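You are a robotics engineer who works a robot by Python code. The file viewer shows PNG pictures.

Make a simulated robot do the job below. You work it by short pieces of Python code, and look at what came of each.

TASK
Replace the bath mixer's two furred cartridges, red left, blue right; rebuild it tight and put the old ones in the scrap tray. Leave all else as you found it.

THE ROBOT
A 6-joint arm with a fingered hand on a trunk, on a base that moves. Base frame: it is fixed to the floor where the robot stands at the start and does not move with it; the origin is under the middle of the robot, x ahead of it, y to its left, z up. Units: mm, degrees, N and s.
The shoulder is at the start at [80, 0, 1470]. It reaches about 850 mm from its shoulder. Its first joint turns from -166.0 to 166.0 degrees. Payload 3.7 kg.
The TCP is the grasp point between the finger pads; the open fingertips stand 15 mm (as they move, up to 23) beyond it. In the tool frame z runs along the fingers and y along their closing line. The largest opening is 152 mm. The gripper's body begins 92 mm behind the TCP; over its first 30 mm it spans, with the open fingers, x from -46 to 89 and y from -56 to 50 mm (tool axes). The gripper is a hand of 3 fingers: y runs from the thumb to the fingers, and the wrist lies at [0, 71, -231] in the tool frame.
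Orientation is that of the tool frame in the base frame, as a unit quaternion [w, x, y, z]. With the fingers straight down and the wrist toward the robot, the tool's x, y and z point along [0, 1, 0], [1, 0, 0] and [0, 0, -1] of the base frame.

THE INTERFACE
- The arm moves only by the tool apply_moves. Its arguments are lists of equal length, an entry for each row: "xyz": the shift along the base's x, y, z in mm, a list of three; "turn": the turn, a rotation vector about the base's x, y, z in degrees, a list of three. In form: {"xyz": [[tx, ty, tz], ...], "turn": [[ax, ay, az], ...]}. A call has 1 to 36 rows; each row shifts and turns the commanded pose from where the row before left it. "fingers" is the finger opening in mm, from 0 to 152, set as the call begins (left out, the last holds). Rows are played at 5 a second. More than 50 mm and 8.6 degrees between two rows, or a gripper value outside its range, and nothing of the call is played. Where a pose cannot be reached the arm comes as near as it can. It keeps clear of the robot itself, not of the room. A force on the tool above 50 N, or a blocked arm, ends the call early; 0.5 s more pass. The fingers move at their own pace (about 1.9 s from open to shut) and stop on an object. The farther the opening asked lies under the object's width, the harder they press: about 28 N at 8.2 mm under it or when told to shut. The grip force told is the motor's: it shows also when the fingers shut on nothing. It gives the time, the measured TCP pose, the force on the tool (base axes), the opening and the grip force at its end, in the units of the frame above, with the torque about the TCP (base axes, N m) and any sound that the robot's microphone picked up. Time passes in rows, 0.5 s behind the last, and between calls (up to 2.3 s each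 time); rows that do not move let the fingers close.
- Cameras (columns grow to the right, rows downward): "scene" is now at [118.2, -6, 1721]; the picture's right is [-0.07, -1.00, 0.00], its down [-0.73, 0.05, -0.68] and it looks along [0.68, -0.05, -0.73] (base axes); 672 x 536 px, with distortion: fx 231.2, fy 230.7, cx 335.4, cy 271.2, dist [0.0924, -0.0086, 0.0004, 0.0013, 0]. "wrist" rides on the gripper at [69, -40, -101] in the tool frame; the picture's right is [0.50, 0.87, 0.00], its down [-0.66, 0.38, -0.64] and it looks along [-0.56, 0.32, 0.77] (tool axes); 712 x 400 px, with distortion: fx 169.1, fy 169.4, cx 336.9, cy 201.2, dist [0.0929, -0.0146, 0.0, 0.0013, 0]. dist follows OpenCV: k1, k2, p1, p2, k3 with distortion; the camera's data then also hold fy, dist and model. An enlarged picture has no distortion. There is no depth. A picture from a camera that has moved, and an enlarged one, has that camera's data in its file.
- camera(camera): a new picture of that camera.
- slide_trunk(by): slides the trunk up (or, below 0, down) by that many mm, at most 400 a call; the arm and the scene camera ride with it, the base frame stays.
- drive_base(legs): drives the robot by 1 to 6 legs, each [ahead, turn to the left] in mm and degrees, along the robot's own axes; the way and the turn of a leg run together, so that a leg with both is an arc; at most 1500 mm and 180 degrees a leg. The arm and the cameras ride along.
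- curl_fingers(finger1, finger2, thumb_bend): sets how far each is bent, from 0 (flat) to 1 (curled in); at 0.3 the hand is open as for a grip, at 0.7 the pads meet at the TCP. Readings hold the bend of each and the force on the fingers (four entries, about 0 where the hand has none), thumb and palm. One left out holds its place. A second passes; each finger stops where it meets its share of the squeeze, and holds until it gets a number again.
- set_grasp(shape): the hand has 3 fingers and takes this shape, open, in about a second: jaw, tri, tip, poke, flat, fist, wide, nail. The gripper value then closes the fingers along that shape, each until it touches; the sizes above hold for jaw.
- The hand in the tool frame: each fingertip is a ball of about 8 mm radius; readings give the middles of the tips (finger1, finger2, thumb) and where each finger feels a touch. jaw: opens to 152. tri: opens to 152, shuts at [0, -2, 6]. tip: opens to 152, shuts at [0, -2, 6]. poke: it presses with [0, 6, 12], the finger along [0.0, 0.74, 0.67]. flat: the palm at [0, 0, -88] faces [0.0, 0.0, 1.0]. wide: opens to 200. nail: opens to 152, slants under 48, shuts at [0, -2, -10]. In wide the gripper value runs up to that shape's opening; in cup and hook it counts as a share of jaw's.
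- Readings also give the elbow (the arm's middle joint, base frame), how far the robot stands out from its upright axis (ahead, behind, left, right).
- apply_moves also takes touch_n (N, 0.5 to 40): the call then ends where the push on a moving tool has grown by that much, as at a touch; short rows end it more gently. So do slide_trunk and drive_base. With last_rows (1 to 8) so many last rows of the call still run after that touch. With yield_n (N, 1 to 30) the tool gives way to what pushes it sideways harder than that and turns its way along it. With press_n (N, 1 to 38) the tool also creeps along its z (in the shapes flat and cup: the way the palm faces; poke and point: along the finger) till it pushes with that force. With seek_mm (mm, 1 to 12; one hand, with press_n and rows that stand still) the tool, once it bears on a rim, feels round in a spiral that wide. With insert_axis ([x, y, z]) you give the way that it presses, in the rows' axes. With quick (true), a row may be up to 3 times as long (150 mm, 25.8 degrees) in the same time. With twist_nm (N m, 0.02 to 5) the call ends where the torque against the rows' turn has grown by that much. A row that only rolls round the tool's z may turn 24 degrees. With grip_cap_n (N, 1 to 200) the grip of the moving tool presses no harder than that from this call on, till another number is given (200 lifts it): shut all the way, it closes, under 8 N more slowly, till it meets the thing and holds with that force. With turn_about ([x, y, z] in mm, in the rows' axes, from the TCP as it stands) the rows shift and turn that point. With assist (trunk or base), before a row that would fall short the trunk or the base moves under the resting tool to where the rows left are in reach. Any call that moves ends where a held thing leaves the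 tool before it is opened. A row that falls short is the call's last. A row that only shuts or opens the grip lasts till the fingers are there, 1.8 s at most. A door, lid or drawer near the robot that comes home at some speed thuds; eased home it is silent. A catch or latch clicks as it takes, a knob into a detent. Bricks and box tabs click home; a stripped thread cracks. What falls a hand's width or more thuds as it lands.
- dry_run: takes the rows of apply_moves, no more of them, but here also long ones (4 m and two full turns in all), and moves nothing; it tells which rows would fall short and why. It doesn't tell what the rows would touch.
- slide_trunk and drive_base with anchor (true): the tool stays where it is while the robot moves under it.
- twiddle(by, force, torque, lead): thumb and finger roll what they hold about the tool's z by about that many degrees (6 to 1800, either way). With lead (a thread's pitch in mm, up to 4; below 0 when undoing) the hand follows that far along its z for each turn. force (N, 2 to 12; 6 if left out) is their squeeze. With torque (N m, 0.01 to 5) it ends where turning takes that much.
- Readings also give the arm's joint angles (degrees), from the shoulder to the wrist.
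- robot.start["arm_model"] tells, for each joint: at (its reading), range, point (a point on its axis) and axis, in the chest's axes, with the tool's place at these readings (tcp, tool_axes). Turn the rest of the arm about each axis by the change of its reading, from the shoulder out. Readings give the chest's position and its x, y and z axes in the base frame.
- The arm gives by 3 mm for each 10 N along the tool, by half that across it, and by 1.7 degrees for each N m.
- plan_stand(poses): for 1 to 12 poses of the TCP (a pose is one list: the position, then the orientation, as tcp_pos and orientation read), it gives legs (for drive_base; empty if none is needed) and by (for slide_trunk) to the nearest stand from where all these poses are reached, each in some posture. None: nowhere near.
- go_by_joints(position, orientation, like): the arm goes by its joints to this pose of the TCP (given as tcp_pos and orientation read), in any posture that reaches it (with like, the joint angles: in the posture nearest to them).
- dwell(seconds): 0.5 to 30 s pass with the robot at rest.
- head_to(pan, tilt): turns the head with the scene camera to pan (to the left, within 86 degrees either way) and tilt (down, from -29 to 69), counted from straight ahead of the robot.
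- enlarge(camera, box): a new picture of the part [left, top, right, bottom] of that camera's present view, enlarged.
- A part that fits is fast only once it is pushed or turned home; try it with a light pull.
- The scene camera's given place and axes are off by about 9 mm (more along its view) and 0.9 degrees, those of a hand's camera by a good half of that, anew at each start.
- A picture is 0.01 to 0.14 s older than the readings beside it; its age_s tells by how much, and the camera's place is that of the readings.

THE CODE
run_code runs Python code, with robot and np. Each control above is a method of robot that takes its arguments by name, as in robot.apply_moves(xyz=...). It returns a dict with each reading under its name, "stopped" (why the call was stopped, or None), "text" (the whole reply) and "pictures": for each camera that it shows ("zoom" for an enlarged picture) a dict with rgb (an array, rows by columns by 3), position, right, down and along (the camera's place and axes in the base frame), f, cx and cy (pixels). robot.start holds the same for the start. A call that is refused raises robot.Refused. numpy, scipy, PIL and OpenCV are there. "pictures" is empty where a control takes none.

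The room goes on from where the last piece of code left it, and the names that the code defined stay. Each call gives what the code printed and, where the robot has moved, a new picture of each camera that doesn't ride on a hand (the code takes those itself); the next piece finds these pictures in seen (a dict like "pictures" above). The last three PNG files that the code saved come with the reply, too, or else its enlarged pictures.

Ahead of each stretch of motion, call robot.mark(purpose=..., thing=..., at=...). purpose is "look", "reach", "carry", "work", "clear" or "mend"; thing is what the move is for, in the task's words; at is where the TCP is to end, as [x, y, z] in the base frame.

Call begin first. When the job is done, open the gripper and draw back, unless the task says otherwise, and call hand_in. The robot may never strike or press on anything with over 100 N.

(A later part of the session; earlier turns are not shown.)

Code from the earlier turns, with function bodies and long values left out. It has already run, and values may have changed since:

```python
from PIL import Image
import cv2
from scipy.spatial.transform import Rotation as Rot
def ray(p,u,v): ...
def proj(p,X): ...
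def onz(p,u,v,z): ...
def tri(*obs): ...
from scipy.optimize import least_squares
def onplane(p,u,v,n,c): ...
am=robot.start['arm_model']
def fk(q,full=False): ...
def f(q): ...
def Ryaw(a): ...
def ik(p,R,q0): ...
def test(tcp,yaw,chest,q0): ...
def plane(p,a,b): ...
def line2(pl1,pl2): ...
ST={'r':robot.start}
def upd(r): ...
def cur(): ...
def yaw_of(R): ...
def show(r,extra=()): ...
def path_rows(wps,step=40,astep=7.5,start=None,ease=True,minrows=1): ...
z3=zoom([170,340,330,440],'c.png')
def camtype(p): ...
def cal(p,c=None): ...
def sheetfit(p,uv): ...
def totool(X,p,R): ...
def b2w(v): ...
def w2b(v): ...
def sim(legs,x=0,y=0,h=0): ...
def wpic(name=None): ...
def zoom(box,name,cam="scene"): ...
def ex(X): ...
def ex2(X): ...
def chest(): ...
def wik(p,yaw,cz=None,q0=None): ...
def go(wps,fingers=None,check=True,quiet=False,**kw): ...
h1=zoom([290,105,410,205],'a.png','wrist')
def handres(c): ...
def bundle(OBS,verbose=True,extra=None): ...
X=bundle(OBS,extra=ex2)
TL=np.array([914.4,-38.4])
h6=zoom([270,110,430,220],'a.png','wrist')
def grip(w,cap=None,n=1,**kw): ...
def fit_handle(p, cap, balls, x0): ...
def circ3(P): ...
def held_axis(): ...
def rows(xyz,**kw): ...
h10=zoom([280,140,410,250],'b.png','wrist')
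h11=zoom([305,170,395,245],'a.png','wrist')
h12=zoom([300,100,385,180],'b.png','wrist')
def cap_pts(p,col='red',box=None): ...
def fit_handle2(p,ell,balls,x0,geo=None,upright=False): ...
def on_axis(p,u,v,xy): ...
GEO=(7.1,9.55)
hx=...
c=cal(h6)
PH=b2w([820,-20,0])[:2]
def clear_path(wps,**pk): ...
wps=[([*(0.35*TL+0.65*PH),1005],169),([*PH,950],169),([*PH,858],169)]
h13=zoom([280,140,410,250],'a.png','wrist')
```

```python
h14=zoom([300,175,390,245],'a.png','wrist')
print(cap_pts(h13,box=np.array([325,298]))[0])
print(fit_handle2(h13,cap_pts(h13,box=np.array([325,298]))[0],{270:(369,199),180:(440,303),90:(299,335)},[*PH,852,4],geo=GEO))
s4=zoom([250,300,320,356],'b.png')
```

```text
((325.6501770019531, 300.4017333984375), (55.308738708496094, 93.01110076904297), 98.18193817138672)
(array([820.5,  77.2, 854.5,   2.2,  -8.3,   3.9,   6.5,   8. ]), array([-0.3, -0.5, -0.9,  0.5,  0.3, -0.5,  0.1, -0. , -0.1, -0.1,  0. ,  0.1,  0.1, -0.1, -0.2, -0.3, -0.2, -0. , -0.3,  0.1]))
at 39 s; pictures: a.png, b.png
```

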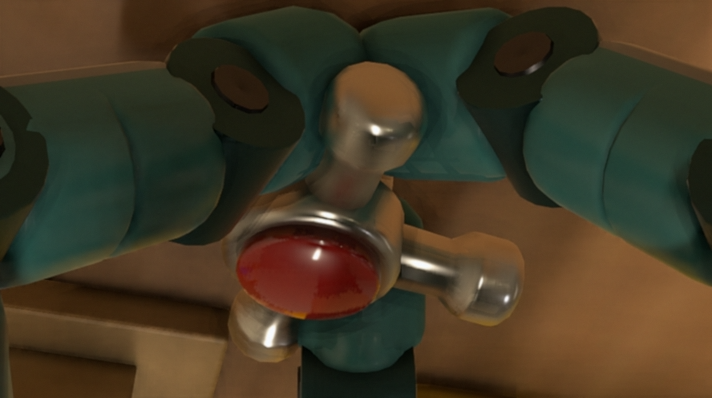

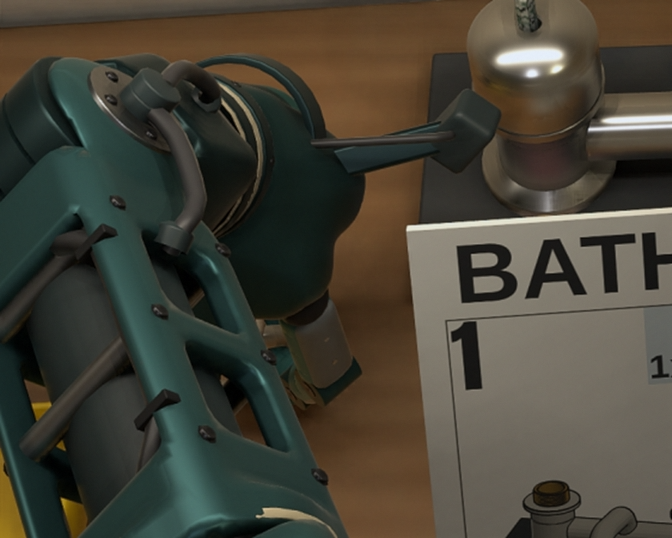

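```python
print(ST['r']['bend'])
robot.mark(purpose="clear",thing="red handle",at=[*PH,900])
r=show(robot.curl_fingers(finger1=0.47,finger2=0.45,thumb_bend=0.47))
h15=zoom([270,130,430,260],'a.png','wrist')
```

```text
[0.73, 0.62, 0.67]
t 40.3 tcp [818.3  61.2 847.2] yaw 168.9 tilt 0.3 F [0.5, -0.4, -0.3] M [-0.01, 0.0, 0.01] w 62.8 g 0.3 stop None
   q [-24.8, 35.9, 0.0, 42.1, -32.9, -50.9, -123.9] chest [256.3, -170.1, 1422.2] tips [[32.4, 18.8, 7.2], [-48.0, 28.2, 6.3], [-1.1, -50.7, 6.6]] ff [0.0, 0.3, 0.0, 0.0, 0.1, 0.1]
   > mean force: [0.16, 0.03, -0.05]
at 40 s; pictures: scene, a.png
```

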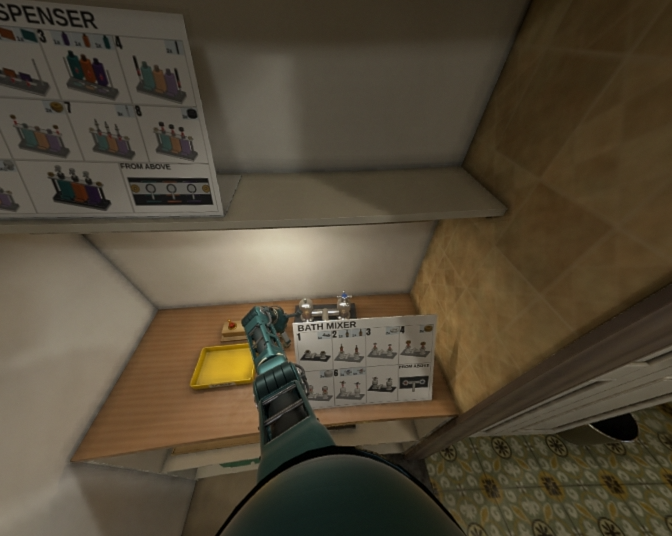

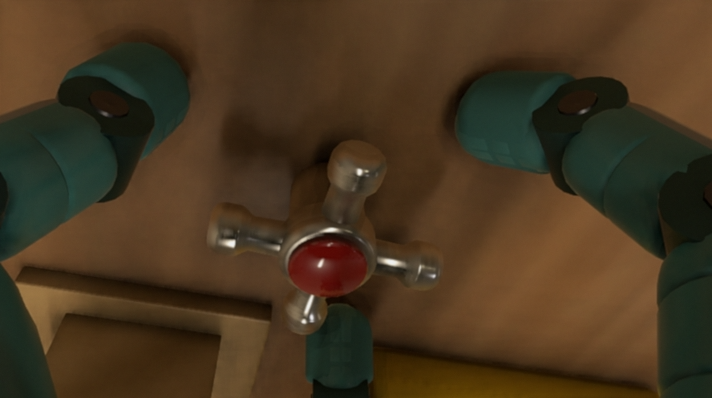

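```python
HR=fit_handle2(h15,cap_pts(h15,box=np.array([328,267]))[0],{270:(357,168),180:(423,266),90:(307,313),0:(228,229)},[*PH,852,4],geo=GEO); print(HR)
def fit_circle_z(p,uvs,x0,fix={}):
    c=cal(p)
    def f(q):
        return [np.linalg.norm(onz(c,u,v,q[2])[:2]-q[:2])-q[3] for u,v in uvs]+[(q[k]-v)*w for k,(v,w) in fix.items()]
    s=least_squares(f,x0); return s.x.round(1),s.fun.round(1)
AX=[914.5,-37.3]
print('seam',fit_circle_z(h12,[(360,87),(300,104),(265,137),(247,175),(410,100),(445,135),(463,175)],[*AX,895,27],{0:(AX[0],1),1:(AX[1],1)}))
print('top rim',fit_circle_z(h12,[(236,245),(247,295),(285,338),(357,361),(420,345),(462,305),(480,245)],[*AX,925,27],{0:(AX[0],1),1:(AX[1],1)}))
print('seam h6',fit_circle_z(h6,[(338,76),(290,87),(255,115),(238,155),(385,88),(415,120),(428,155)],[*AX,895,27],{0:(AX[0],1),1:(AX[1],.5)}))
s5=zoom([290,292,326,328],'a.png')
```

```text
(array([819. ,  73.4, 852.2,   5.6,   1. ,   1.6,   6.5,   8. ]), array([-0.6, -0. , -0.6,  0.2, -0.4, -0.1,  0.4,  0.2,  0.2,  0.2, -0. , -0.3, -0.3, -0.1,  0.1,  0.1, -0.2, -0.5, -0.5, -0.1,  0. ,  0.1]))
seam (array([913.7, -37.7, 896.3,  27.2]), array([ 0.2, -0.2, -0.4, -0.1,  0.4, -0.1,  0.3, -0.8, -0.4]))
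top rim (array([913.5, -37.7, 925.7,  27.1]), array([-0.1, -0.2, -0.4, -0.1,  0.3,  0.3,  0.1, -1. , -0.4]))
seam h6 (array([914.7, -36.9, 900.4,  27.3]), array([ 0. , -0.1,  0. ,  0.1,  0.3, -0.3,  0. ,  0.2,  0.2]))
at 40 s; pictures: a.png
```

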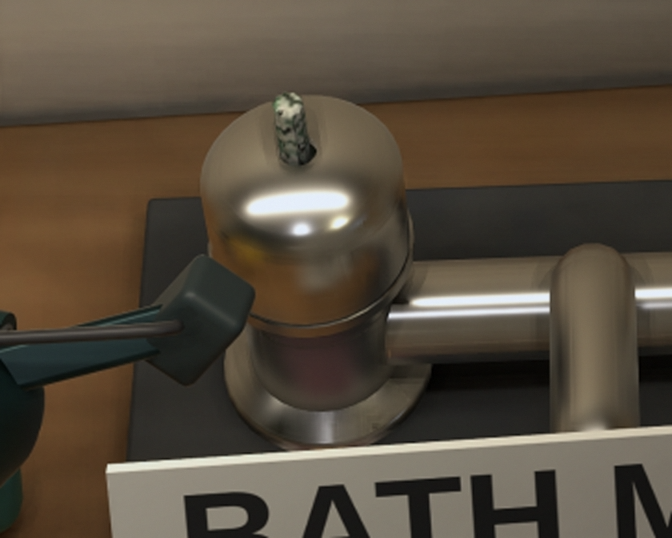

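```python
AXL=np.array([914.3,-37.3])
p0=cur()[0]
wps=[([p0[0],p0[1],900],169),([*(0.7*p0[:2]+0.3*AXL),970],169),([*AXL,985],169),([*AXL,945],169)]
clear_path(wps)
robot.mark(purpose="reach",thing="left shroud",at=[*AXL,917.5])
r=go(wps,fingers=84)
h16=zoom([270,110,430,230],'a.png','wrist')
```

```text
max ik err 0.0 min clearance 80.0 98.0 q end [ -10.1   44.8    0.    46.6  -20.1  -56.1 -147.8]
t 42.8 tcp [912.1 -35.8 945.6] yaw 169.1 tilt 0.2 F [-0.2, -1.1, 0.4] M [-0.01, 0.01, 0.01] w 84.2 g 0.2 stop None
   q [-10.5, 44.3, 0.0, 47.4, -20.4, -56.4, -147.7] chest [256.2, -170.0, 1422.2] tips [[44.5, 25.6, 5.9], [-43.3, 24.9, 6.4], [-1.1, -50.7, 6.6]] ff [0.0, 0.0, 0.0, 0.0, 0.0, 0.0]
   > joints allow a turn about the tool's z of: [30.0, -10.0]
at 43 s; pictures: scene, a.png
```

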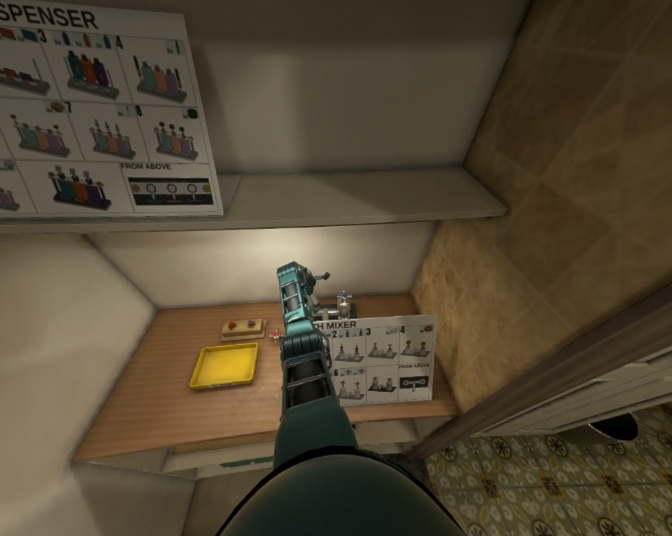

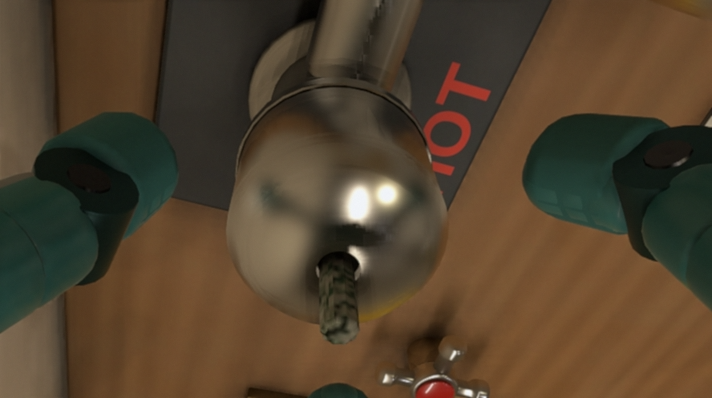

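```python
print(tri((cal(h12),357,328),(cal(h16),340,328),(cal(s5),289,104)))
print(tri((cal(h12),357,277),(cal(h16),339,268),(cal(s5),298,153)))
print('top rim',fit_circle_z(h16,[(227,220),(238,268),(275,304),(310,319),(400,306),(435,268),(448,220)],[*AX,925,27],{3:(27.1,5)}))
r=go([([*AXL,930],169),([*AXL,917.5],169)],step=12)
r=grip(49,cap=20,n=3)
print(held_axis())
```

```text
(array([915.3, -37.5, 959.9]), [1.0, 1.3, 0.3])
(array([915. , -38. , 939.4]), [1.1, 1.5, 0.4])
top rim (array([915.5, -36. , 926.6,  27.1]), array([ 0.3, -0.2, -0.5,  0.1,  0.6, -0.4, -0.1, -0. ]))
t 44.0 tcp [915.1 -37.3 918.7] yaw 169.0 tilt 0.2 F [-0.1, 0.1, -0.5] M [-0.01, -0.02, -0.02] w 84.2 g 0.1 stop None
   q [-10.2, 46.6, 0.0, 36.6, -22.7, -48.4, -144.0] chest [256.2, -170.0, 1422.2] tips [[44.5, 25.6, 5.9], [-43.3, 24.9, 6.4], [-1.1, -50.7, 6.6]] ff [0.0, 0.0, 0.0, 0.0, 0.1, 0.0]
   > joints allow a turn about the tool's z of: [10.0, -10.0]
t 45.9 tcp [914.8 -37.4 918.7] yaw 169.1 tilt 0.4 F [-0.8, -1.1, 0.0] M [-0.01, -0.03, -0.05] w 49.6 g 6.3 stop None
   q [-10.2, 46.5, 0.0, 36.8, -22.6, -48.4, -144.0] chest [256.2, -170.1, 1422.3] tips [[27.4, 15.4, 6.0], [-27.2, 14.3, 5.5], [-0.1, -32.2, 5.6]] ff [5.1, 4.6, 0.1, 0.1, 5.0, 0.0]
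   > mean force: [0.05, -0.15, -0.06]
   > touch: [[24.0, 13.2, 6.4], [-21.6, 11.8, 5.6], [-0.5, -25.7, 5.8]]
   > joints allow a turn about the tool's z of: [10.0, -10.0]
(array([915.5, -38. , 913. ]), array([ 0.4, -0.8]), np.float64(31.4508508174685))
at 46 s; pictures: scene
```

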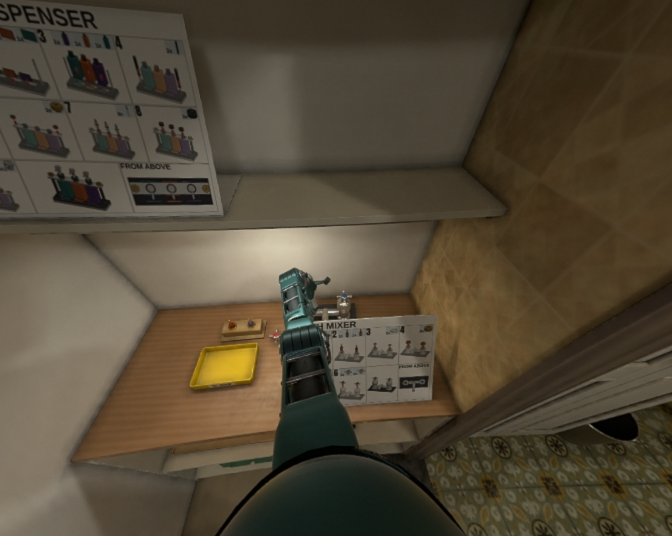

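```python
robot.mark(purpose="work",thing="left shroud (lift it off)",at=[*AXL,995])
r=rows([[0,0,0],[0,0,0],[0,0,3],[0,0,4],[0,0,5]],fingers=45.5,touch_n=9)
h17=zoom([270,110,430,260],'a.png','wrist')
```

```text
t 47.5 tcp [916.  -37.9 928.8] yaw 169.1 tilt 0.3 F [-0.4, -0.5, -0.8] M [0.0, -0.01, 0.01] w 49.7 g 13.2 stop None
   q [-10.1, 45.6, 0.0, 41.3, -21.5, -51.7, -145.9] chest [257.5, -170.8, 1422.6] tips [[26.8, 17.1, 5.1], [-26.7, 15.4, 5.3], [0.8, -30.9, 5.3]] ff [11.2, 11.0, 0.0, 0.1, 11.4, 0.0]
   > touch: [[23.1, 13.1, 5.5], [-20.6, 12.6, 5.1], [-0.2, -25.3, 5.4]]
   > joints allow a turn about the tool's z of: [20.0, -10.0]
   > heard: pop
at 47 s; pictures: scene, a.png
```

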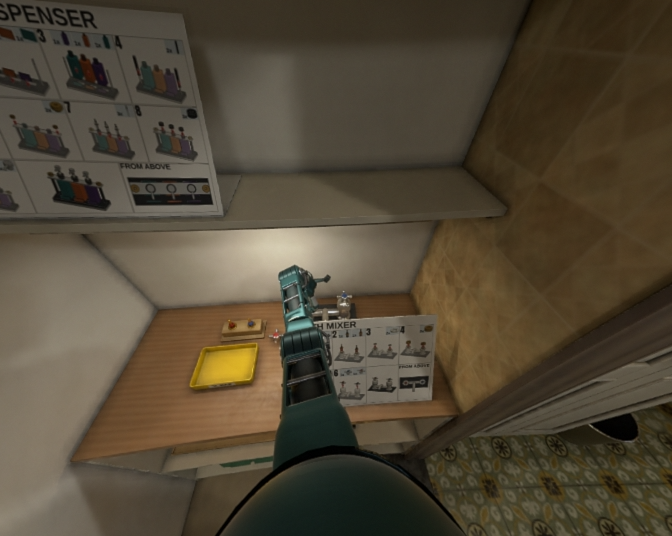

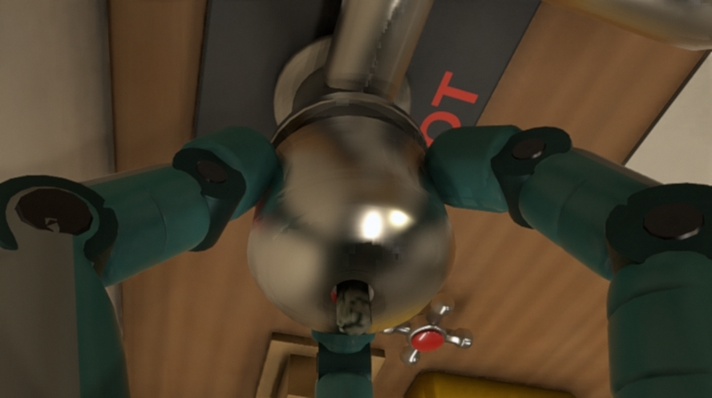

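```python
p0=cur()[0]
r=go([([p0[0]-1,p0[1],1000],169)],step=22)
h18=zoom([290,90,400,190],'a.png','wrist')
h18w=zoom([270,110,430,260],'b.png','wrist')
PS=b2w([720,-8,0])[:2]
robot.mark(purpose="carry",thing="left shroud (park it on the bench)",at=[*PS,850])
wps=[([*b2w([840,-30,0])[:2],995],176),([*b2w([735,-5,0])[:2],940],185),([*PS,862],185)]
clear_path(wps)
r=go(wps)
r=rows([[0,0,-3]]*7,touch_n=2.5)
h19=zoom([270,110,430,260],'c.png','wrist')
```

```text
t 49.0 tcp [ 914.8  -36.4 1003.7] yaw 169.1 tilt 0.2 F [0.2, 0.3, -0.3] M [-0.02, 0.01, -0.02] w 49.5 g 14.0 stop None
   q [-9.9, 45.0, 0.0, 58.3, -17.5, -67.4, -152.4] chest [257.4, -168.7, 1423.5] tips [[26.8, 17.1, 5.1], [-26.7, 15.4, 5.3], [0.8, -30.9, 5.3]] ff [11.3, 10.9, 0.1, 0.1, 11.8, 0.0]
   > touch: [[23.0, 13.0, 4.7], [-21.4, 11.7, 5.0], [0.1, -26.4, 4.9]]
   > joints allow a turn about the tool's z of: [50.0, -10.0]
max ik err 0.0 min clearance 107.0 112.0 q end [ -30.1   13.8    0.    82.2  -21.6  -61.8 -145.3]
t 51.5 tcp [714.9  61.8 857.5] yaw -175.4 tilt 0.4 F [0.1, -0.2, -0.1] M [-0.01, 0.04, -0.01] w 49.5 g 14.4 stop None
   q [-30.1, 14.1, 0.0, 81.1, -21.9, -61.5, -144.8] chest [257.3, -168.7, 1423.5] tips [[26.8, 17.1, 5.1], [-26.7, 15.4, 5.3], [0.8, -30.9, 5.3]] ff [11.0, 11.4, 0.0, 0.0, 11.7, 0.1]
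   > touch: [[23.6, 13.3, 4.8], [-21.5, 11.8, 5.5], [0.3, -26.0, 4.9]]
   > joints allow a turn about the tool's z of: [130.0, -20.0]
t 53.3 tcp [718.   64.1 845.8] yaw -175.4 tilt 0.2 F [0.0, 0.3, -0.7] M [0.0, -0.01, 0.0] w 49.6 g 14.5 stop stopped in row 7: the force on the tool changed by as much as was asked; the commanded pose now lies on the row's line, as far along as the tool got
   q [-30.1, 14.4, 0.0, 77.8, -22.6, -58.6, -143.4] chest [257.6, -168.5, 1423.5] tips [[26.8, 17.1, 5.1], [-26.7, 15.4, 5.3], [0.8, -30.9, 5.3]] ff [11.4, 11.6, 0.0, 0.1, 12.6, 0.0]
   > touch: [[23.0, 12.6, 4.8], [-20.3, 12.6, 5.3], [-0.3, -26.3, 4.8]]
   > joints allow a turn about the tool's z of: [110.0, -20.0]
   > stopped in row 7: the force on the tool changed by as much as was asked; the commanded pose now lies on the row's line, as far along as the tool got
at 53 s; pictures: scene, a.png, b.png, c.png
```

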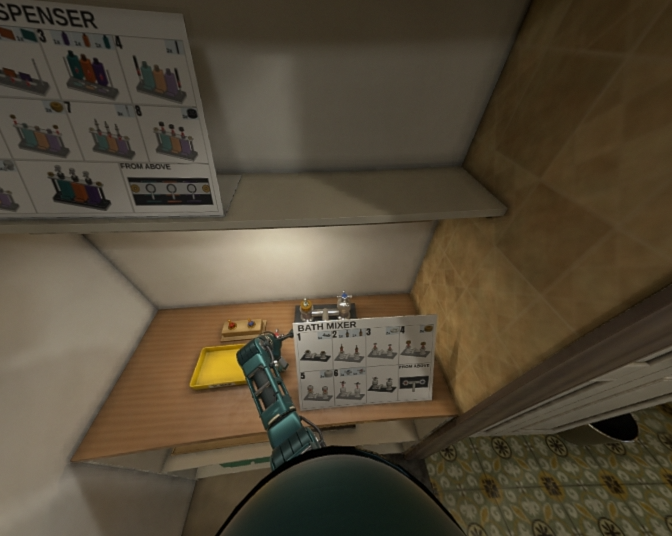

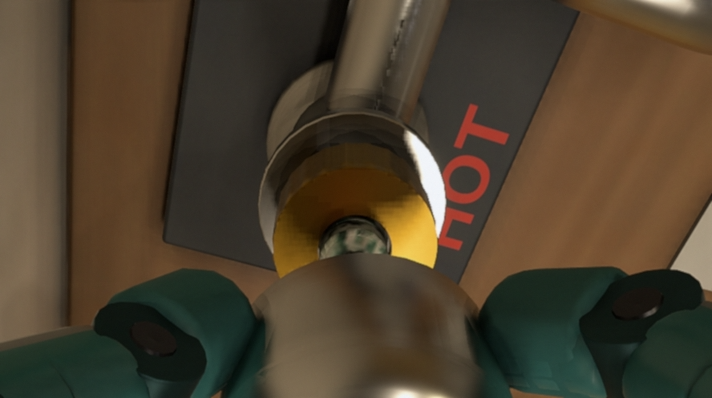

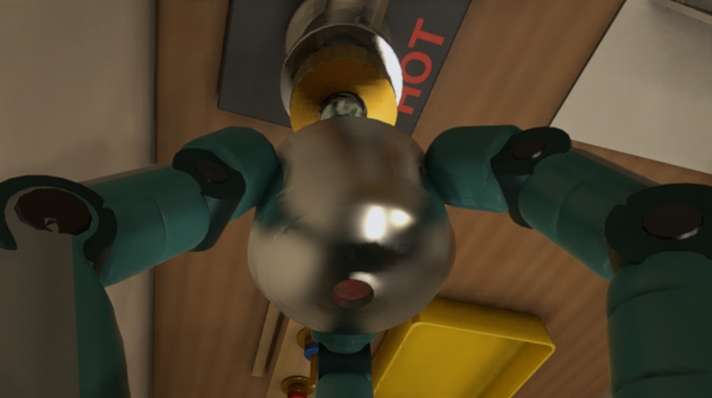

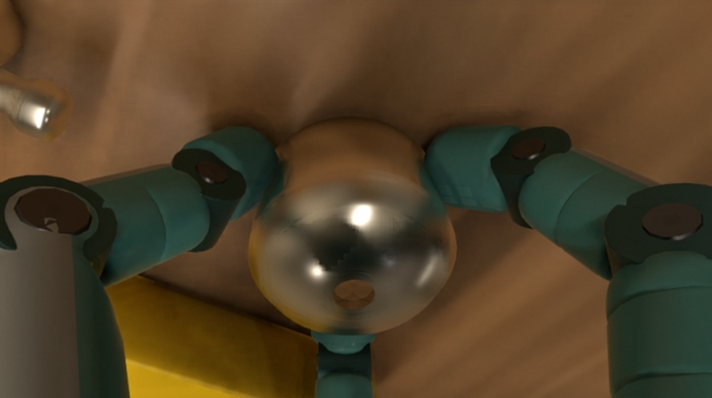

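```python
SHR=cur()[0].copy(); print(SHR,held_axis())
s6=zoom([290,292,326,328],'a.png')
print('nut top',fit_circle_z(h18,[(274,235),(283,205),(315,175),(360,167),(400,177),(428,205),(438,245)],[*AXL,915,21],{0:(915,1),1:(-37.5,1)}))
print('nut bottom',fit_circle_z(h18,[(300,166),(325,149),(362,142),(400,153)],[*AXL,905,21],{0:(915,1),1:(-37.5,1),3:(22,1)}))
print('flange',fit_circle_z(h18,[(259,195),(275,150),(310,122),(360,112),(405,124),(437,160),(446,205)],[*AXL,900,27],{0:(915,1),1:(-37.5,1)}))
```

```text
[718.   64.1 845.8] (array([717.8,  63.5, 840.6]), array([0.6, 0.3]), np.float64(31.173863574895222))
nut top (array([914.8, -37.6, 921.7,  22.4]), array([-0.3,  0.2,  0.3, -0.3,  0. ,  0. ,  0.1, -0.2, -0.1]))
nut bottom (array([914.5, -37.8, 902. ,  22.1]), array([-0.2, -0.2, -0. ,  0.6, -0.5, -0.3,  0.1]))
flange (array([914.8, -37.6, 894.9,  28.2]), array([-0.2,  0.3, -0.1, -0.3,  0.3,  0.1, -0.1, -0.2, -0.1]))
at 53 s; pictures: a.png
```

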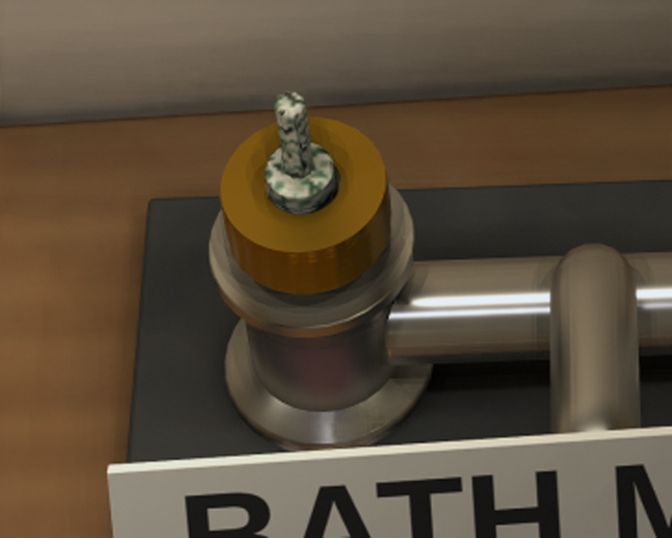

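```python
AXL=np.array([915.0,-37.6])
fx={0:(915,1),1:(-37.6,1)}
print('nut top',fit_circle_z(s6,[(221,190),(235,148),(275,121),(330,119),(370,145),(387,185),(372,222),(305,252),(245,232)],[*AXL,915,21],fx))
print('nut bottom',fit_circle_z(s6,[(235,255),(265,284),(308,293),(350,282),(380,255)],[*AXL,905,21],fx))
print('flange top',fit_circle_z(s6,[(209,250),(222,293),(260,322),(310,329),(360,317),(400,280),(413,240),(400,197)],[*AXL,900,27],fx))
print('neck top',fit_circle_z(s6,[(265,172),(278,197),(302,205),(327,195),(337,170),(322,145)],[*AXL,930,10],fx))
print('stem top',on_axis(cal(s6),289,104,AXL))
p0=cur()[0]
wps=[([p0[0],p0[1],900],185),([*b2w([760,-10,0])[:2],960],180),([*b2w([860,-75,0])[:2],988],172),([*AXL,984],169),([*AXL,950],169)]
def go_fix(wps,**kw):
    return go(wps,**kw)
_old=path_rows
def path_rows(wps,**kw):
    # keep yaws continuous with the present one
    st=kw.get('start') or cur(); y0=yaw_of(st[1])
    w2=[(p,y0+((y-y0+180)%360-180)) for p,y in wps]
    return _old(w2,**kw)
clear_path(wps)
```

```text
nut top (array([915.1, -38.1, 925.5,  21.8]), array([-0.2,  0.5,  0.5, -0.2, -1. ,  0.3,  0.9,  0.1, -1. ,  0.1, -0.5]))
nut bottom (array([915.1, -38.1, 905.7,  21.2]), array([-0.1, -0.3, -0.1,  0.2,  0.3,  0.1, -0.5]))
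flange top (array([915. , -37.8, 898. ,  27.4]), array([-0.1, -0. ,  0. , -0.2,  0.3, -0.1, -0. ,  0.1,  0. , -0.2]))
neck top (array([915.1, -38. , 929.9,   9.8]), array([-0.2, -0.4,  0.4,  0.3, -0.5,  0.4,  0.1, -0.4]))
stem top [915.  -37.5 960. ]
max ik err 0.0 min clearance 82.0 99.0 q end [  -9.9   44.3    0.    48.3  -19.7  -57.2 -148.5]
at 53 s; pictures: none, as the robot has not moved
```

```python
for cz in (1395,1405,1415,1423):
    print(cz,[(y,*wik([*AXL,920],y,cz)[1:3],round(wik([*AXL,920],y,cz)[0][6])) for y in (130,140,150,160,170,180,185)])
```

```text
1395 [(130, np.float64(3.5), 96, -96), (140, np.float64(0.0), 76, -111), (150, np.float64(0.0), 64, -124), (160, np.float64(0.0), 57, -137), (170, np.float64(0.0), 53, -150), (180, np.float64(0.0), 51, -163), (185, np.float64(0.0), 50, -170)]
1405 [(130, np.float64(6.3), 98, -95), (140, np.float64(0.0), 89, -107), (150, np.float64(0.0), 71, -122), (160, np.float64(0.0), 63, -135), (170, np.float64(0.0), 58, -149), (180, np.float64(0.0), 56, -163), (185, np.float64(0.0), 55, -170)]
1415 [(130, np.float64(9.3), 99, -94), (140, np.float64(2.4), 98, -103), (150, np.float64(0.0), 79, -119), (160, np.float64(0.0), 69, -133), (170, np.float64(0.0), 64, -147), (180, np.float64(0.0), 61, -162), (185, np.float64(0.0), 60, -169)]
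1423 [(130, np.float64(11.7), 100, -93), (140, np.float64(4.9), 98, -102), (150, np.float64(0.0), 87, -116), (160, np.float64(0.0), 75, -132), (170, np.float64(0.0), 68, -146), (180, np.float64(0.0), 65, -161), (185, np.float64(0.0), 64, -169)]
at 53 s; pictures: none, as the robot has not moved
```

```python
robot.mark(purpose="clear",thing="left shroud",at=[SHR[0],SHR[1],900])
r=grip(64,n=1)
robot.mark(purpose="reach",thing="left nut",at=[*AXL,920])
wps=[([p0[0],p0[1],900],185),([*b2w([760,-10,0])[:2],960],180),([*b2w([860,-75,0])[:2],988],171),([*AXL,984],167),([*AXL,945],167)]
r=go(wps)
h20=zoom([270,110,430,230],'a.png','wrist')
r=go([([*AXL,932],167),([*AXL,920],167)],step=12)
h21=zoom([270,130,430,260],'b.png','wrist')
```

```text
t 54.8 tcp [717.8  64.  846.3] yaw -175.4 tilt 0.2 F [0.3, 0.5, 1.4] M [-0.06, 0.02, 0.02] w 65.3 g 0.1 stop None
   q [-30.1, 14.5, 0.0, 77.8, -22.6, -58.7, -143.5] chest [257.2, -168.8, 1423.6] tips [[37.2, 22.6, 6.1], [-33.6, 19.8, 5.3], [-0.2, -40.1, 6.2]] ff [1.2, 0.7, 0.0, 0.0, 0.0, 0.0]
   > mean force: [0.14, -0.05, 0.96]
   > touch: [[37.6, 20.9, 15.9], [-33.7, 20.3, 16.8], -]
   > joints allow a turn about the tool's z of: [110.0, -20.0]
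t 57.5 tcp [913.8 -39.1 945.1] yaw 167.2 tilt 0.3 F [0.7, 1.0, 0.2] M [-0.01, -0.01, -0.01] w 64.6 g 0.1 stop None
   q [-10.3, 44.6, 0.0, 46.7, -21.7, -56.5, -145.4] chest [257.4, -168.5, 1423.5] tips [[35.1, 19.8, 5.1], [-35.0, 20.8, 5.7], [-0.2, -40.1, 6.2]] ff [0.1, 0.0, 0.0, 0.1, 0.0, 0.0]
   > joints allow a turn about the tool's z of: [30.0, -20.0]
t 58.7 tcp [915.4 -38.  918.5] yaw 167.2 tilt 0.3 F [-0.3, 0.6, -0.1] M [-0.02, 0.0, -0.04] w 64.6 g 0.0 stop None
   q [-10.1, 47.4, 0.0, 35.3, -23.3, -48.9, -141.7] chest [257.4, -168.7, 1423.5] tips [[35.1, 19.8, 5.1], [-35.0, 20.8, 5.7], [-0.2, -40.1, 6.2]] ff [0.0, 0.0, 0.0, 0.0, 0.0, 0.1]
   > joints allow a turn about the tool's z of: [10.0, -20.0]
at 59 s; pictures: scene, a.png, b.png
```

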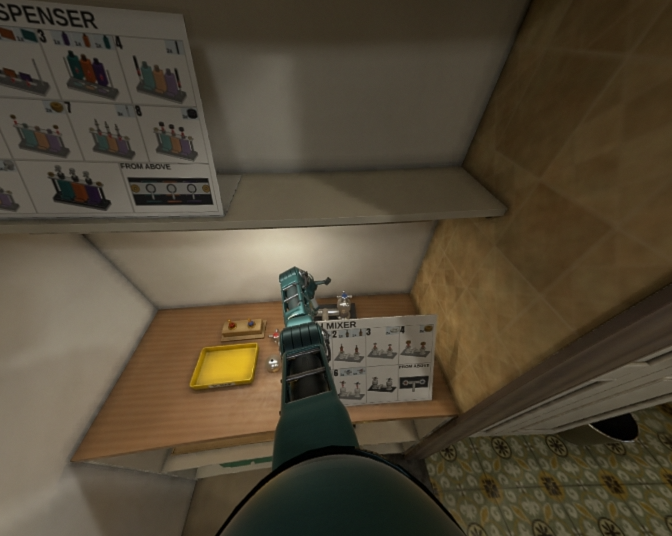

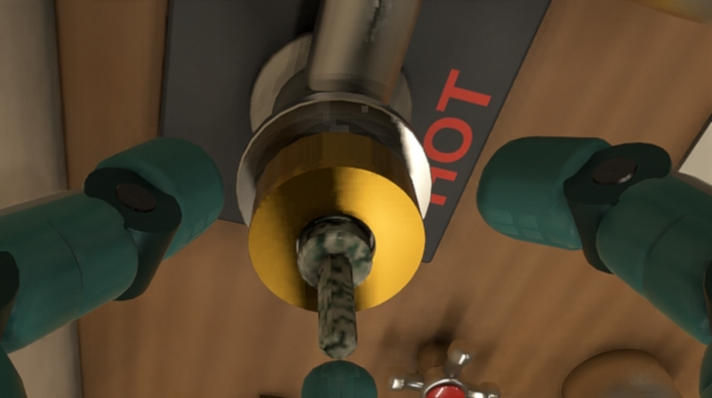

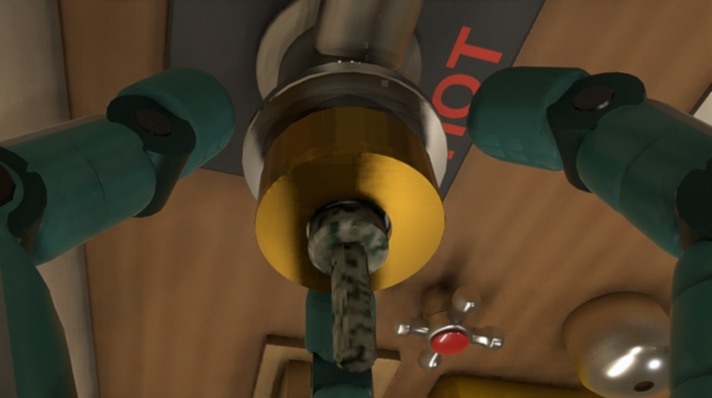

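```python
robot.mark(purpose="work",thing="left nut (unscrew it)",at=[*AXL,930])
r=show(robot.twiddle(by=-120,force=10,torque=1.2,lead=-2))
print(r['text'])
h22=zoom([270,130,430,260],'a.png','wrist')
```

```text
t 62.5 tcp [915.4 -38.1 918.1] yaw 167.2 tilt 0.3 F [0.0, -0.9, 0.2] M [-0.05, -0.04, 0.01] w 39.2 g 7.4 stop the wrist has no room to roll
   q [-10.1, 47.4, 0.0, 35.3, -23.4, -48.8, -141.7] chest [257.7, -168.8, 1423.5] tips [[24.0, 13.9, 5.9], [-23.8, 13.7, 6.0], [-0.1, -27.8, 6.0]] ff [7.3, 5.6, 0.0, 0.1, 6.3, 0.1]
   > mean force: [-0.07, -0.57, -0.08]
   > touch: [[18.7, 10.9, 5.1], [-17.8, 10.4, 5.9], [0.0, -20.4, 6.0]]
   > fingers rolled: 0.0
   > strokes: 0
   > stopped: the wrist has no room to roll
t: 62.5
tcp_pos: [915.4, -38.1, 918.1]
orientation: [0.0, -0.624, 0.781, 0.003]
wrist_force: [0.0, -0.9, 0.2]
mean force: [-0.07, -0.57, -0.08]
moment: [-0.05, -0.04, 0.01]
gripper_width: 39.2
grip_force: 7.4
shape: tip
bend: [0.6, 0.6, 0.6]
finger forces: [7.3, 5.6, 0.0, 0.1, 6.3, 0.1]
fingertips: [[24.0, 13.9, 5.9], [-23.8, 13.7, 6.0], [-0.1, -27.8, 6.0]]
touch: [[18.7, 10.9, 5.1], [-17.8, 10.4, 5.9], [0.0, -20.4, 6.0]]
joint angles: [-10.1, 47.4, 0.0, 35.3, -23.4, -48.8, -141.7]
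elbow: [600.5, -90.2, 1216.5]
trunk travel left (down, up): [-783.0, 57.0]
robot x, y, heading: [254.5, -171.4, 5.1]
stands out: [739.0, 268.0, 304.0, 304.0]
chest position: [257.7, -168.8, 1423.5]
chest axes: [[0.9959, 0.0904, -0.0002], [-0.0904, 0.9959, 0.0001], [0.0002, -0.0001, 1.0]]
head pan, tilt: [-3.9, 46.9]
fingers rolled: 0.0
strokes: 0
stopped: the wrist has no room to roll
at 63 s; pictures: scene, a.png
```

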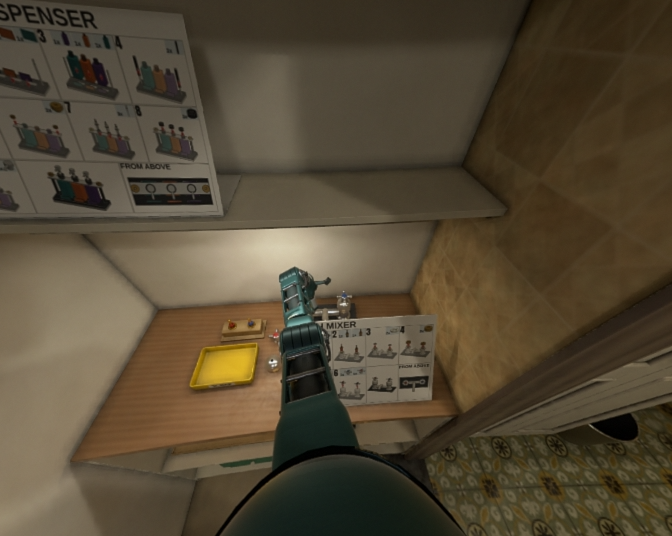

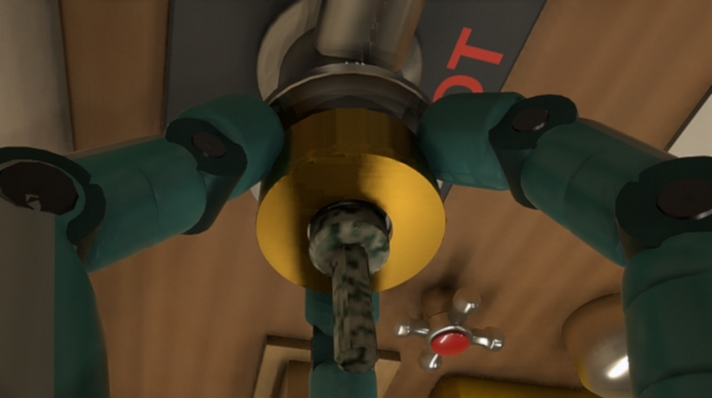

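```python
def arm_frames(q,c,A):
    R=np.eye(3); t=np.zeros(3); out=[]
    for i in range(7):
        a=np.array(am['axis'][i]); p=np.array(am['point'][i])
        out.append((A@(R@p+t)+c, A@R@a))
        if np.linalg.norm(a)<.5: continue
        Ri=Rot.from_rotvec(a/np.linalg.norm(a)*np.radians(q[i]-am['at'][i])).as_matrix()
        t=R@(p-Ri@p)+t; R=R@Ri
    return out
def overlay(p,q,c,A,hw,hh,name):
    F=arm_frames(q,c,A); w,a5=F[5]; j4,a4=F[4]; up=np.cross(a5,a4)
    im=np.clip(p['rgb'].astype(float)*1.8,0,255).astype(np.uint8).copy(); cp=cal(p)
    for s1 in (-1,1):
        for s2 in (-1,1):
            uv=proj(cp,[w-a4*30+s1*hw*a5+s2*hh*up,j4+s1*hw*a5+s2*hh*up]).round().astype(int)
            cv2.line(im,tuple(uv[0].tolist()),tuple(uv[1].tolist()),(255,255,0) if s2>0 else (255,0,0),1)
    for s in (-1,1):
        t=np.linspace(0,6.3,40); uv=proj(cp,[w+s*hw*a5+hh*(np.cos(k)*a4+np.sin(k)*up) for k in t]).round().astype(np.int32); cv2.polylines(im,[uv],True,(0,255,0),1)
    Image.fromarray(im).save(name)
overlay(z3,[-44.5, 9.2, 0.0, 108.9, -39.2, -102.3, -119.8],np.array([0.7,0.1,1470.3]),np.eye(3),34,32,'a.png')
A=chest()[1]
overlay(s4,[-24.8, 35.9, 0.0, 42.2, -32.9, -50.9, -123.9],np.array([256.7,-169.7,1422.2]),A,34,32,'b.png')
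s7=zoom([262,280,342,360],'c.png')
```

```text
at 63 s; pictures: a.png, b.png, c.png
```

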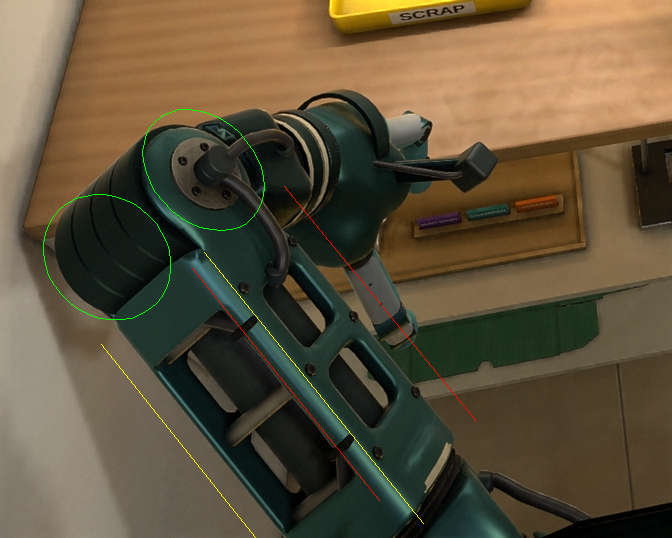

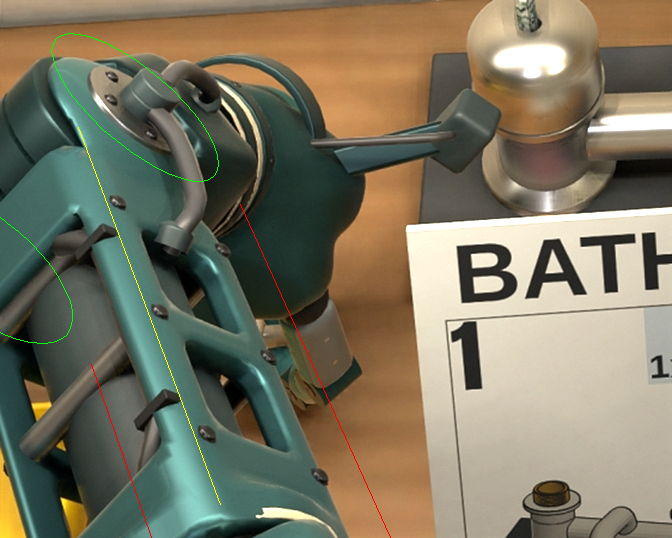

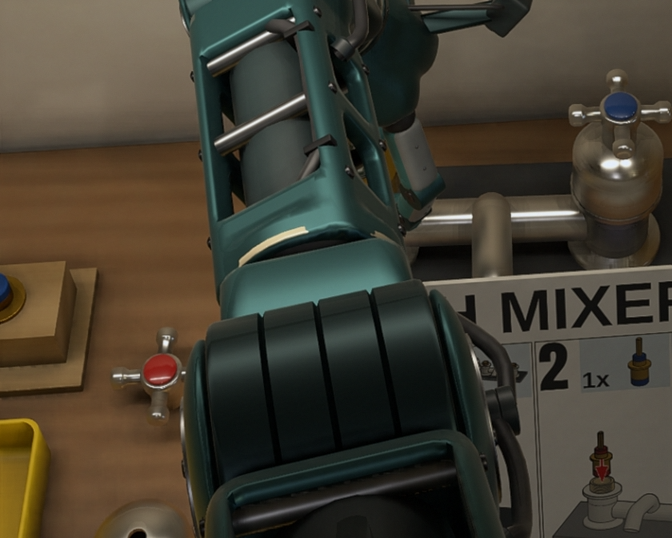

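```python
robot.mark(purpose="work",thing="left nut (unscrew it)",at=[*AXL,920])
r=rows([[0,0,0]]*2+[[0,0,0.03]]*4,turn=[[0,0,0]]*2+[[0,0,3],[0,0,5],[0,0,5],[0,0,4]],fingers=32,grip_cap_n=28,twist_nm=1.0)
h23=zoom([270,130,430,260],'a.png','wrist')
```

```text
t 64.2 tcp [916.3 -37.5 917.3] yaw -175.9 tilt 0.2 F [-0.2, -2.7, 1.0] M [-0.04, -0.02, -0.05] w 38.2 g 18.3 stop None
   q [-8.3, 44.9, 0.0, 40.2, -8.6, -45.9, -166.9] chest [257.0, -172.1, 1422.1] tips [[22.5, 13.2, 5.6], [-22.8, 12.7, 4.9], [0.2, -25.7, 6.4]] ff [16.5, 14.1, 0.0, 0.1, 15.7, 0.0]
   > touch: [[18.2, 10.3, 6.0], [-18.0, 10.0, 5.3], [0.2, -21.1, 6.4]]
   > joints allow a turn about the tool's z of: [30.0, 0.0]
at 64 s; pictures: scene, a.png
```

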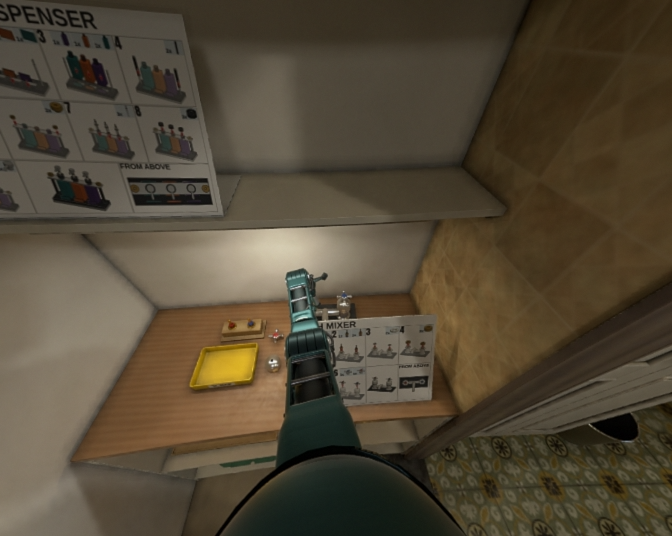

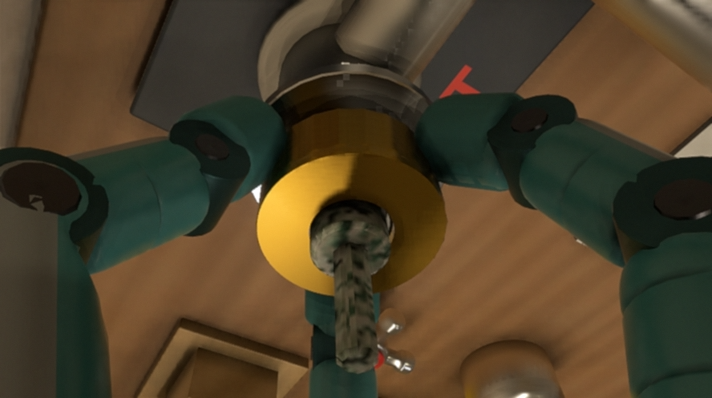

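```python
for cz in (1385,1390):
    print(cz,[(y,*wik([*AXL,921.5],y,cz)[1:3]) for y in (125,130,135,140,150,170,185)])
r=grip(52,n=1)
r=show(robot.slide_trunk(by=-33,anchor=True))
for y in (130,135,140):
    xyz,turn,Q=path_rows([([*AXL,921.5],y)]); print(y,robot.dry_run(xyz=xyz,turn=turn)['text'][:200])
```

```text
1385 [(125, np.float64(5.1), 96), (130, np.float64(1.4), 96), (135, np.float64(0.0), 80), (140, np.float64(0.0), 70), (150, np.float64(0.0), 59), (170, np.float64(0.0), 49), (185, np.float64(0.0), 47)]
1390 [(125, np.float64(6.4), 97), (130, np.float64(2.8), 97), (135, np.float64(0.0), 87), (140, np.float64(0.0), 74), (150, np.float64(0.0), 63), (170, np.float64(0.0), 52), (185, np.float64(0.0), 49)]
t 65.5 tcp [916.1 -37.4 917.9] yaw -175.9 tilt 0.0 F [0.8, -0.3, 0.5] M [0.01, 0.0, -0.02] w 52.2 g 0.1 stop None
   q [-8.3, 45.0, 0.0, 40.3, -8.5, -46.1, -166.9] chest [256.9, -171.1, 1423.2] tips [[30.2, 16.6, 6.1], [-29.1, 16.7, 5.1], [0.1, -34.4, 5.4]] ff [0.0, 0.1, 0.0, 0.1, 0.0, 0.0]
   > mean force: [-0.3, -1.1, 0.07]
   > joints allow a turn about the tool's z of: [30.0, 0.0]
t 66.7 tcp [915.7 -37.8 918.3] yaw -175.9 tilt 0.1 F [0.2, 0.5, 0.6] M [0.0, -0.01, -0.01] w 52.7 g 0.1 stop None
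   q [-8.2, 43.4, 0.0, 50.6, -7.5, -54.8, -168.5] chest [256.6, -169.9, 1389.5] tips [[30.2, 16.6, 6.1], [-29.1, 16.7, 5.1], [0.1, -34.4, 5.4]] ff [0.0, 0.1, 0.0, 0.1, 0.1, 0.0]
130 every row is in reach
fingertips at the last pose, as now bent (base frame): [[881.0, -43.0, 915.0], [927.0, -5.0, 915.0], [937.0, -63.0, 915.0]]
135 every row is in reach
fingertips at the last pose, as now bent (base frame): [[882.0, -46.0, 915.0], [924.0, -5.0, 915.0], [939.0, -61.0, 915.0]]
140 every row is in reach
fingertips at the last pose, as now bent (base frame): [[883.0, -49.0, 915.0], [921.0, -4.0, 916.0], [941.0, -59.0, 916.0]]
at 67 s; pictures: scene
```

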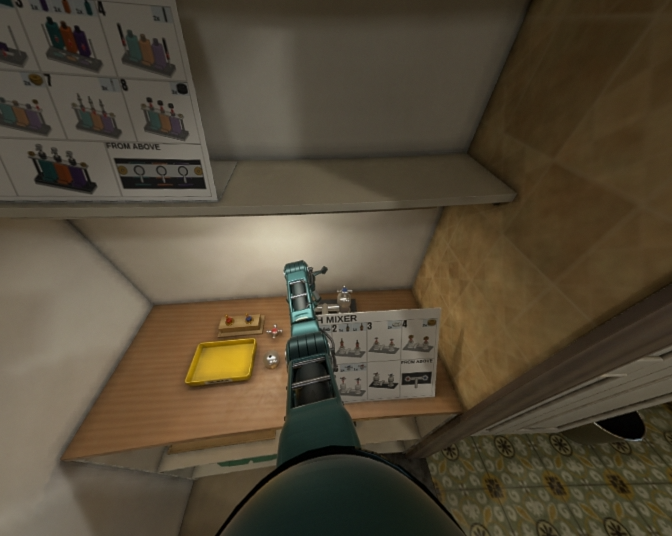

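```python
def sheet_check(name='c.png'):
    S=robot.camera(camera='scene')['pictures']['scene']; S['cam']='scene'
    uv=proj(cal(S),[X['shTR'],X['shBR']]); u=uv[:,0].mean(); 
    z=zoom([u-60,uv[0,1]-12,u+60,uv[1,1]+12],None)
    im=z['rgb'].copy()
    for a in proj(cal(z),[X['shTR'],X['shBR'],X['bluecap']]): cv2.circle(im,(int(a[0]),int(a[1])),6,(0,255,0),1)
    Image.fromarray(im).save(name)
sheet_check('b.png')
r=go([([*AXL,921.5],137)],astep=8.4)
r=show(robot.twiddle(by=-360,force=10,lead=-2))
h24=zoom([270,130,430,260],'a.png','wrist')
```

```text
t 68.6 tcp [914.3 -36.9 921.3] yaw 136.8 tilt 0.4 F [-0.3, -0.9, -0.5] M [0.01, 0.0, 0.01] w 52.7 g 0.1 stop None
   q [-13.0, 55.5, 0.0, 26.1, -38.3, -65.1, -107.1] chest [256.7, -169.7, 1389.6] tips [[30.2, 16.6, 6.1], [-29.1, 16.7, 5.1], [0.1, -34.4, 5.4]] ff [0.0, 0.0, 0.0, 0.1, 0.0, 0.0]
   > joints allow a turn about the tool's z of: [0.0, -50.0]
t 71.4 tcp [915.9 -37.2 922. ] yaw 136.8 tilt 0.3 F [1.0, -0.1, 0.1] M [-0.06, -0.1, -0.07] w 40.8 g 10.6 stop the wrist has no room to roll
   q [-13.0, 55.4, 0.0, 26.1, -38.3, -65.1, -107.1] chest [257.0, -169.9, 1389.6] tips [[23.9, 13.9, 4.8], [-23.2, 13.0, 4.9], [-0.4, -27.8, 6.2]] ff [8.1, 7.9, 0.0, 0.1, 9.5, 0.0]
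   > mean force: [0.66, -0.36, 0.11]
   > touch: [[19.8, 9.8, 5.8], [-18.0, 12.5, 4.2], [-0.6, -22.1, 5.4]]
   > fingers rolled: 0.0
   > strokes: 0
   > stopped: the wrist has no room to roll
at 71 s; pictures: scene, b.png, a.png
```

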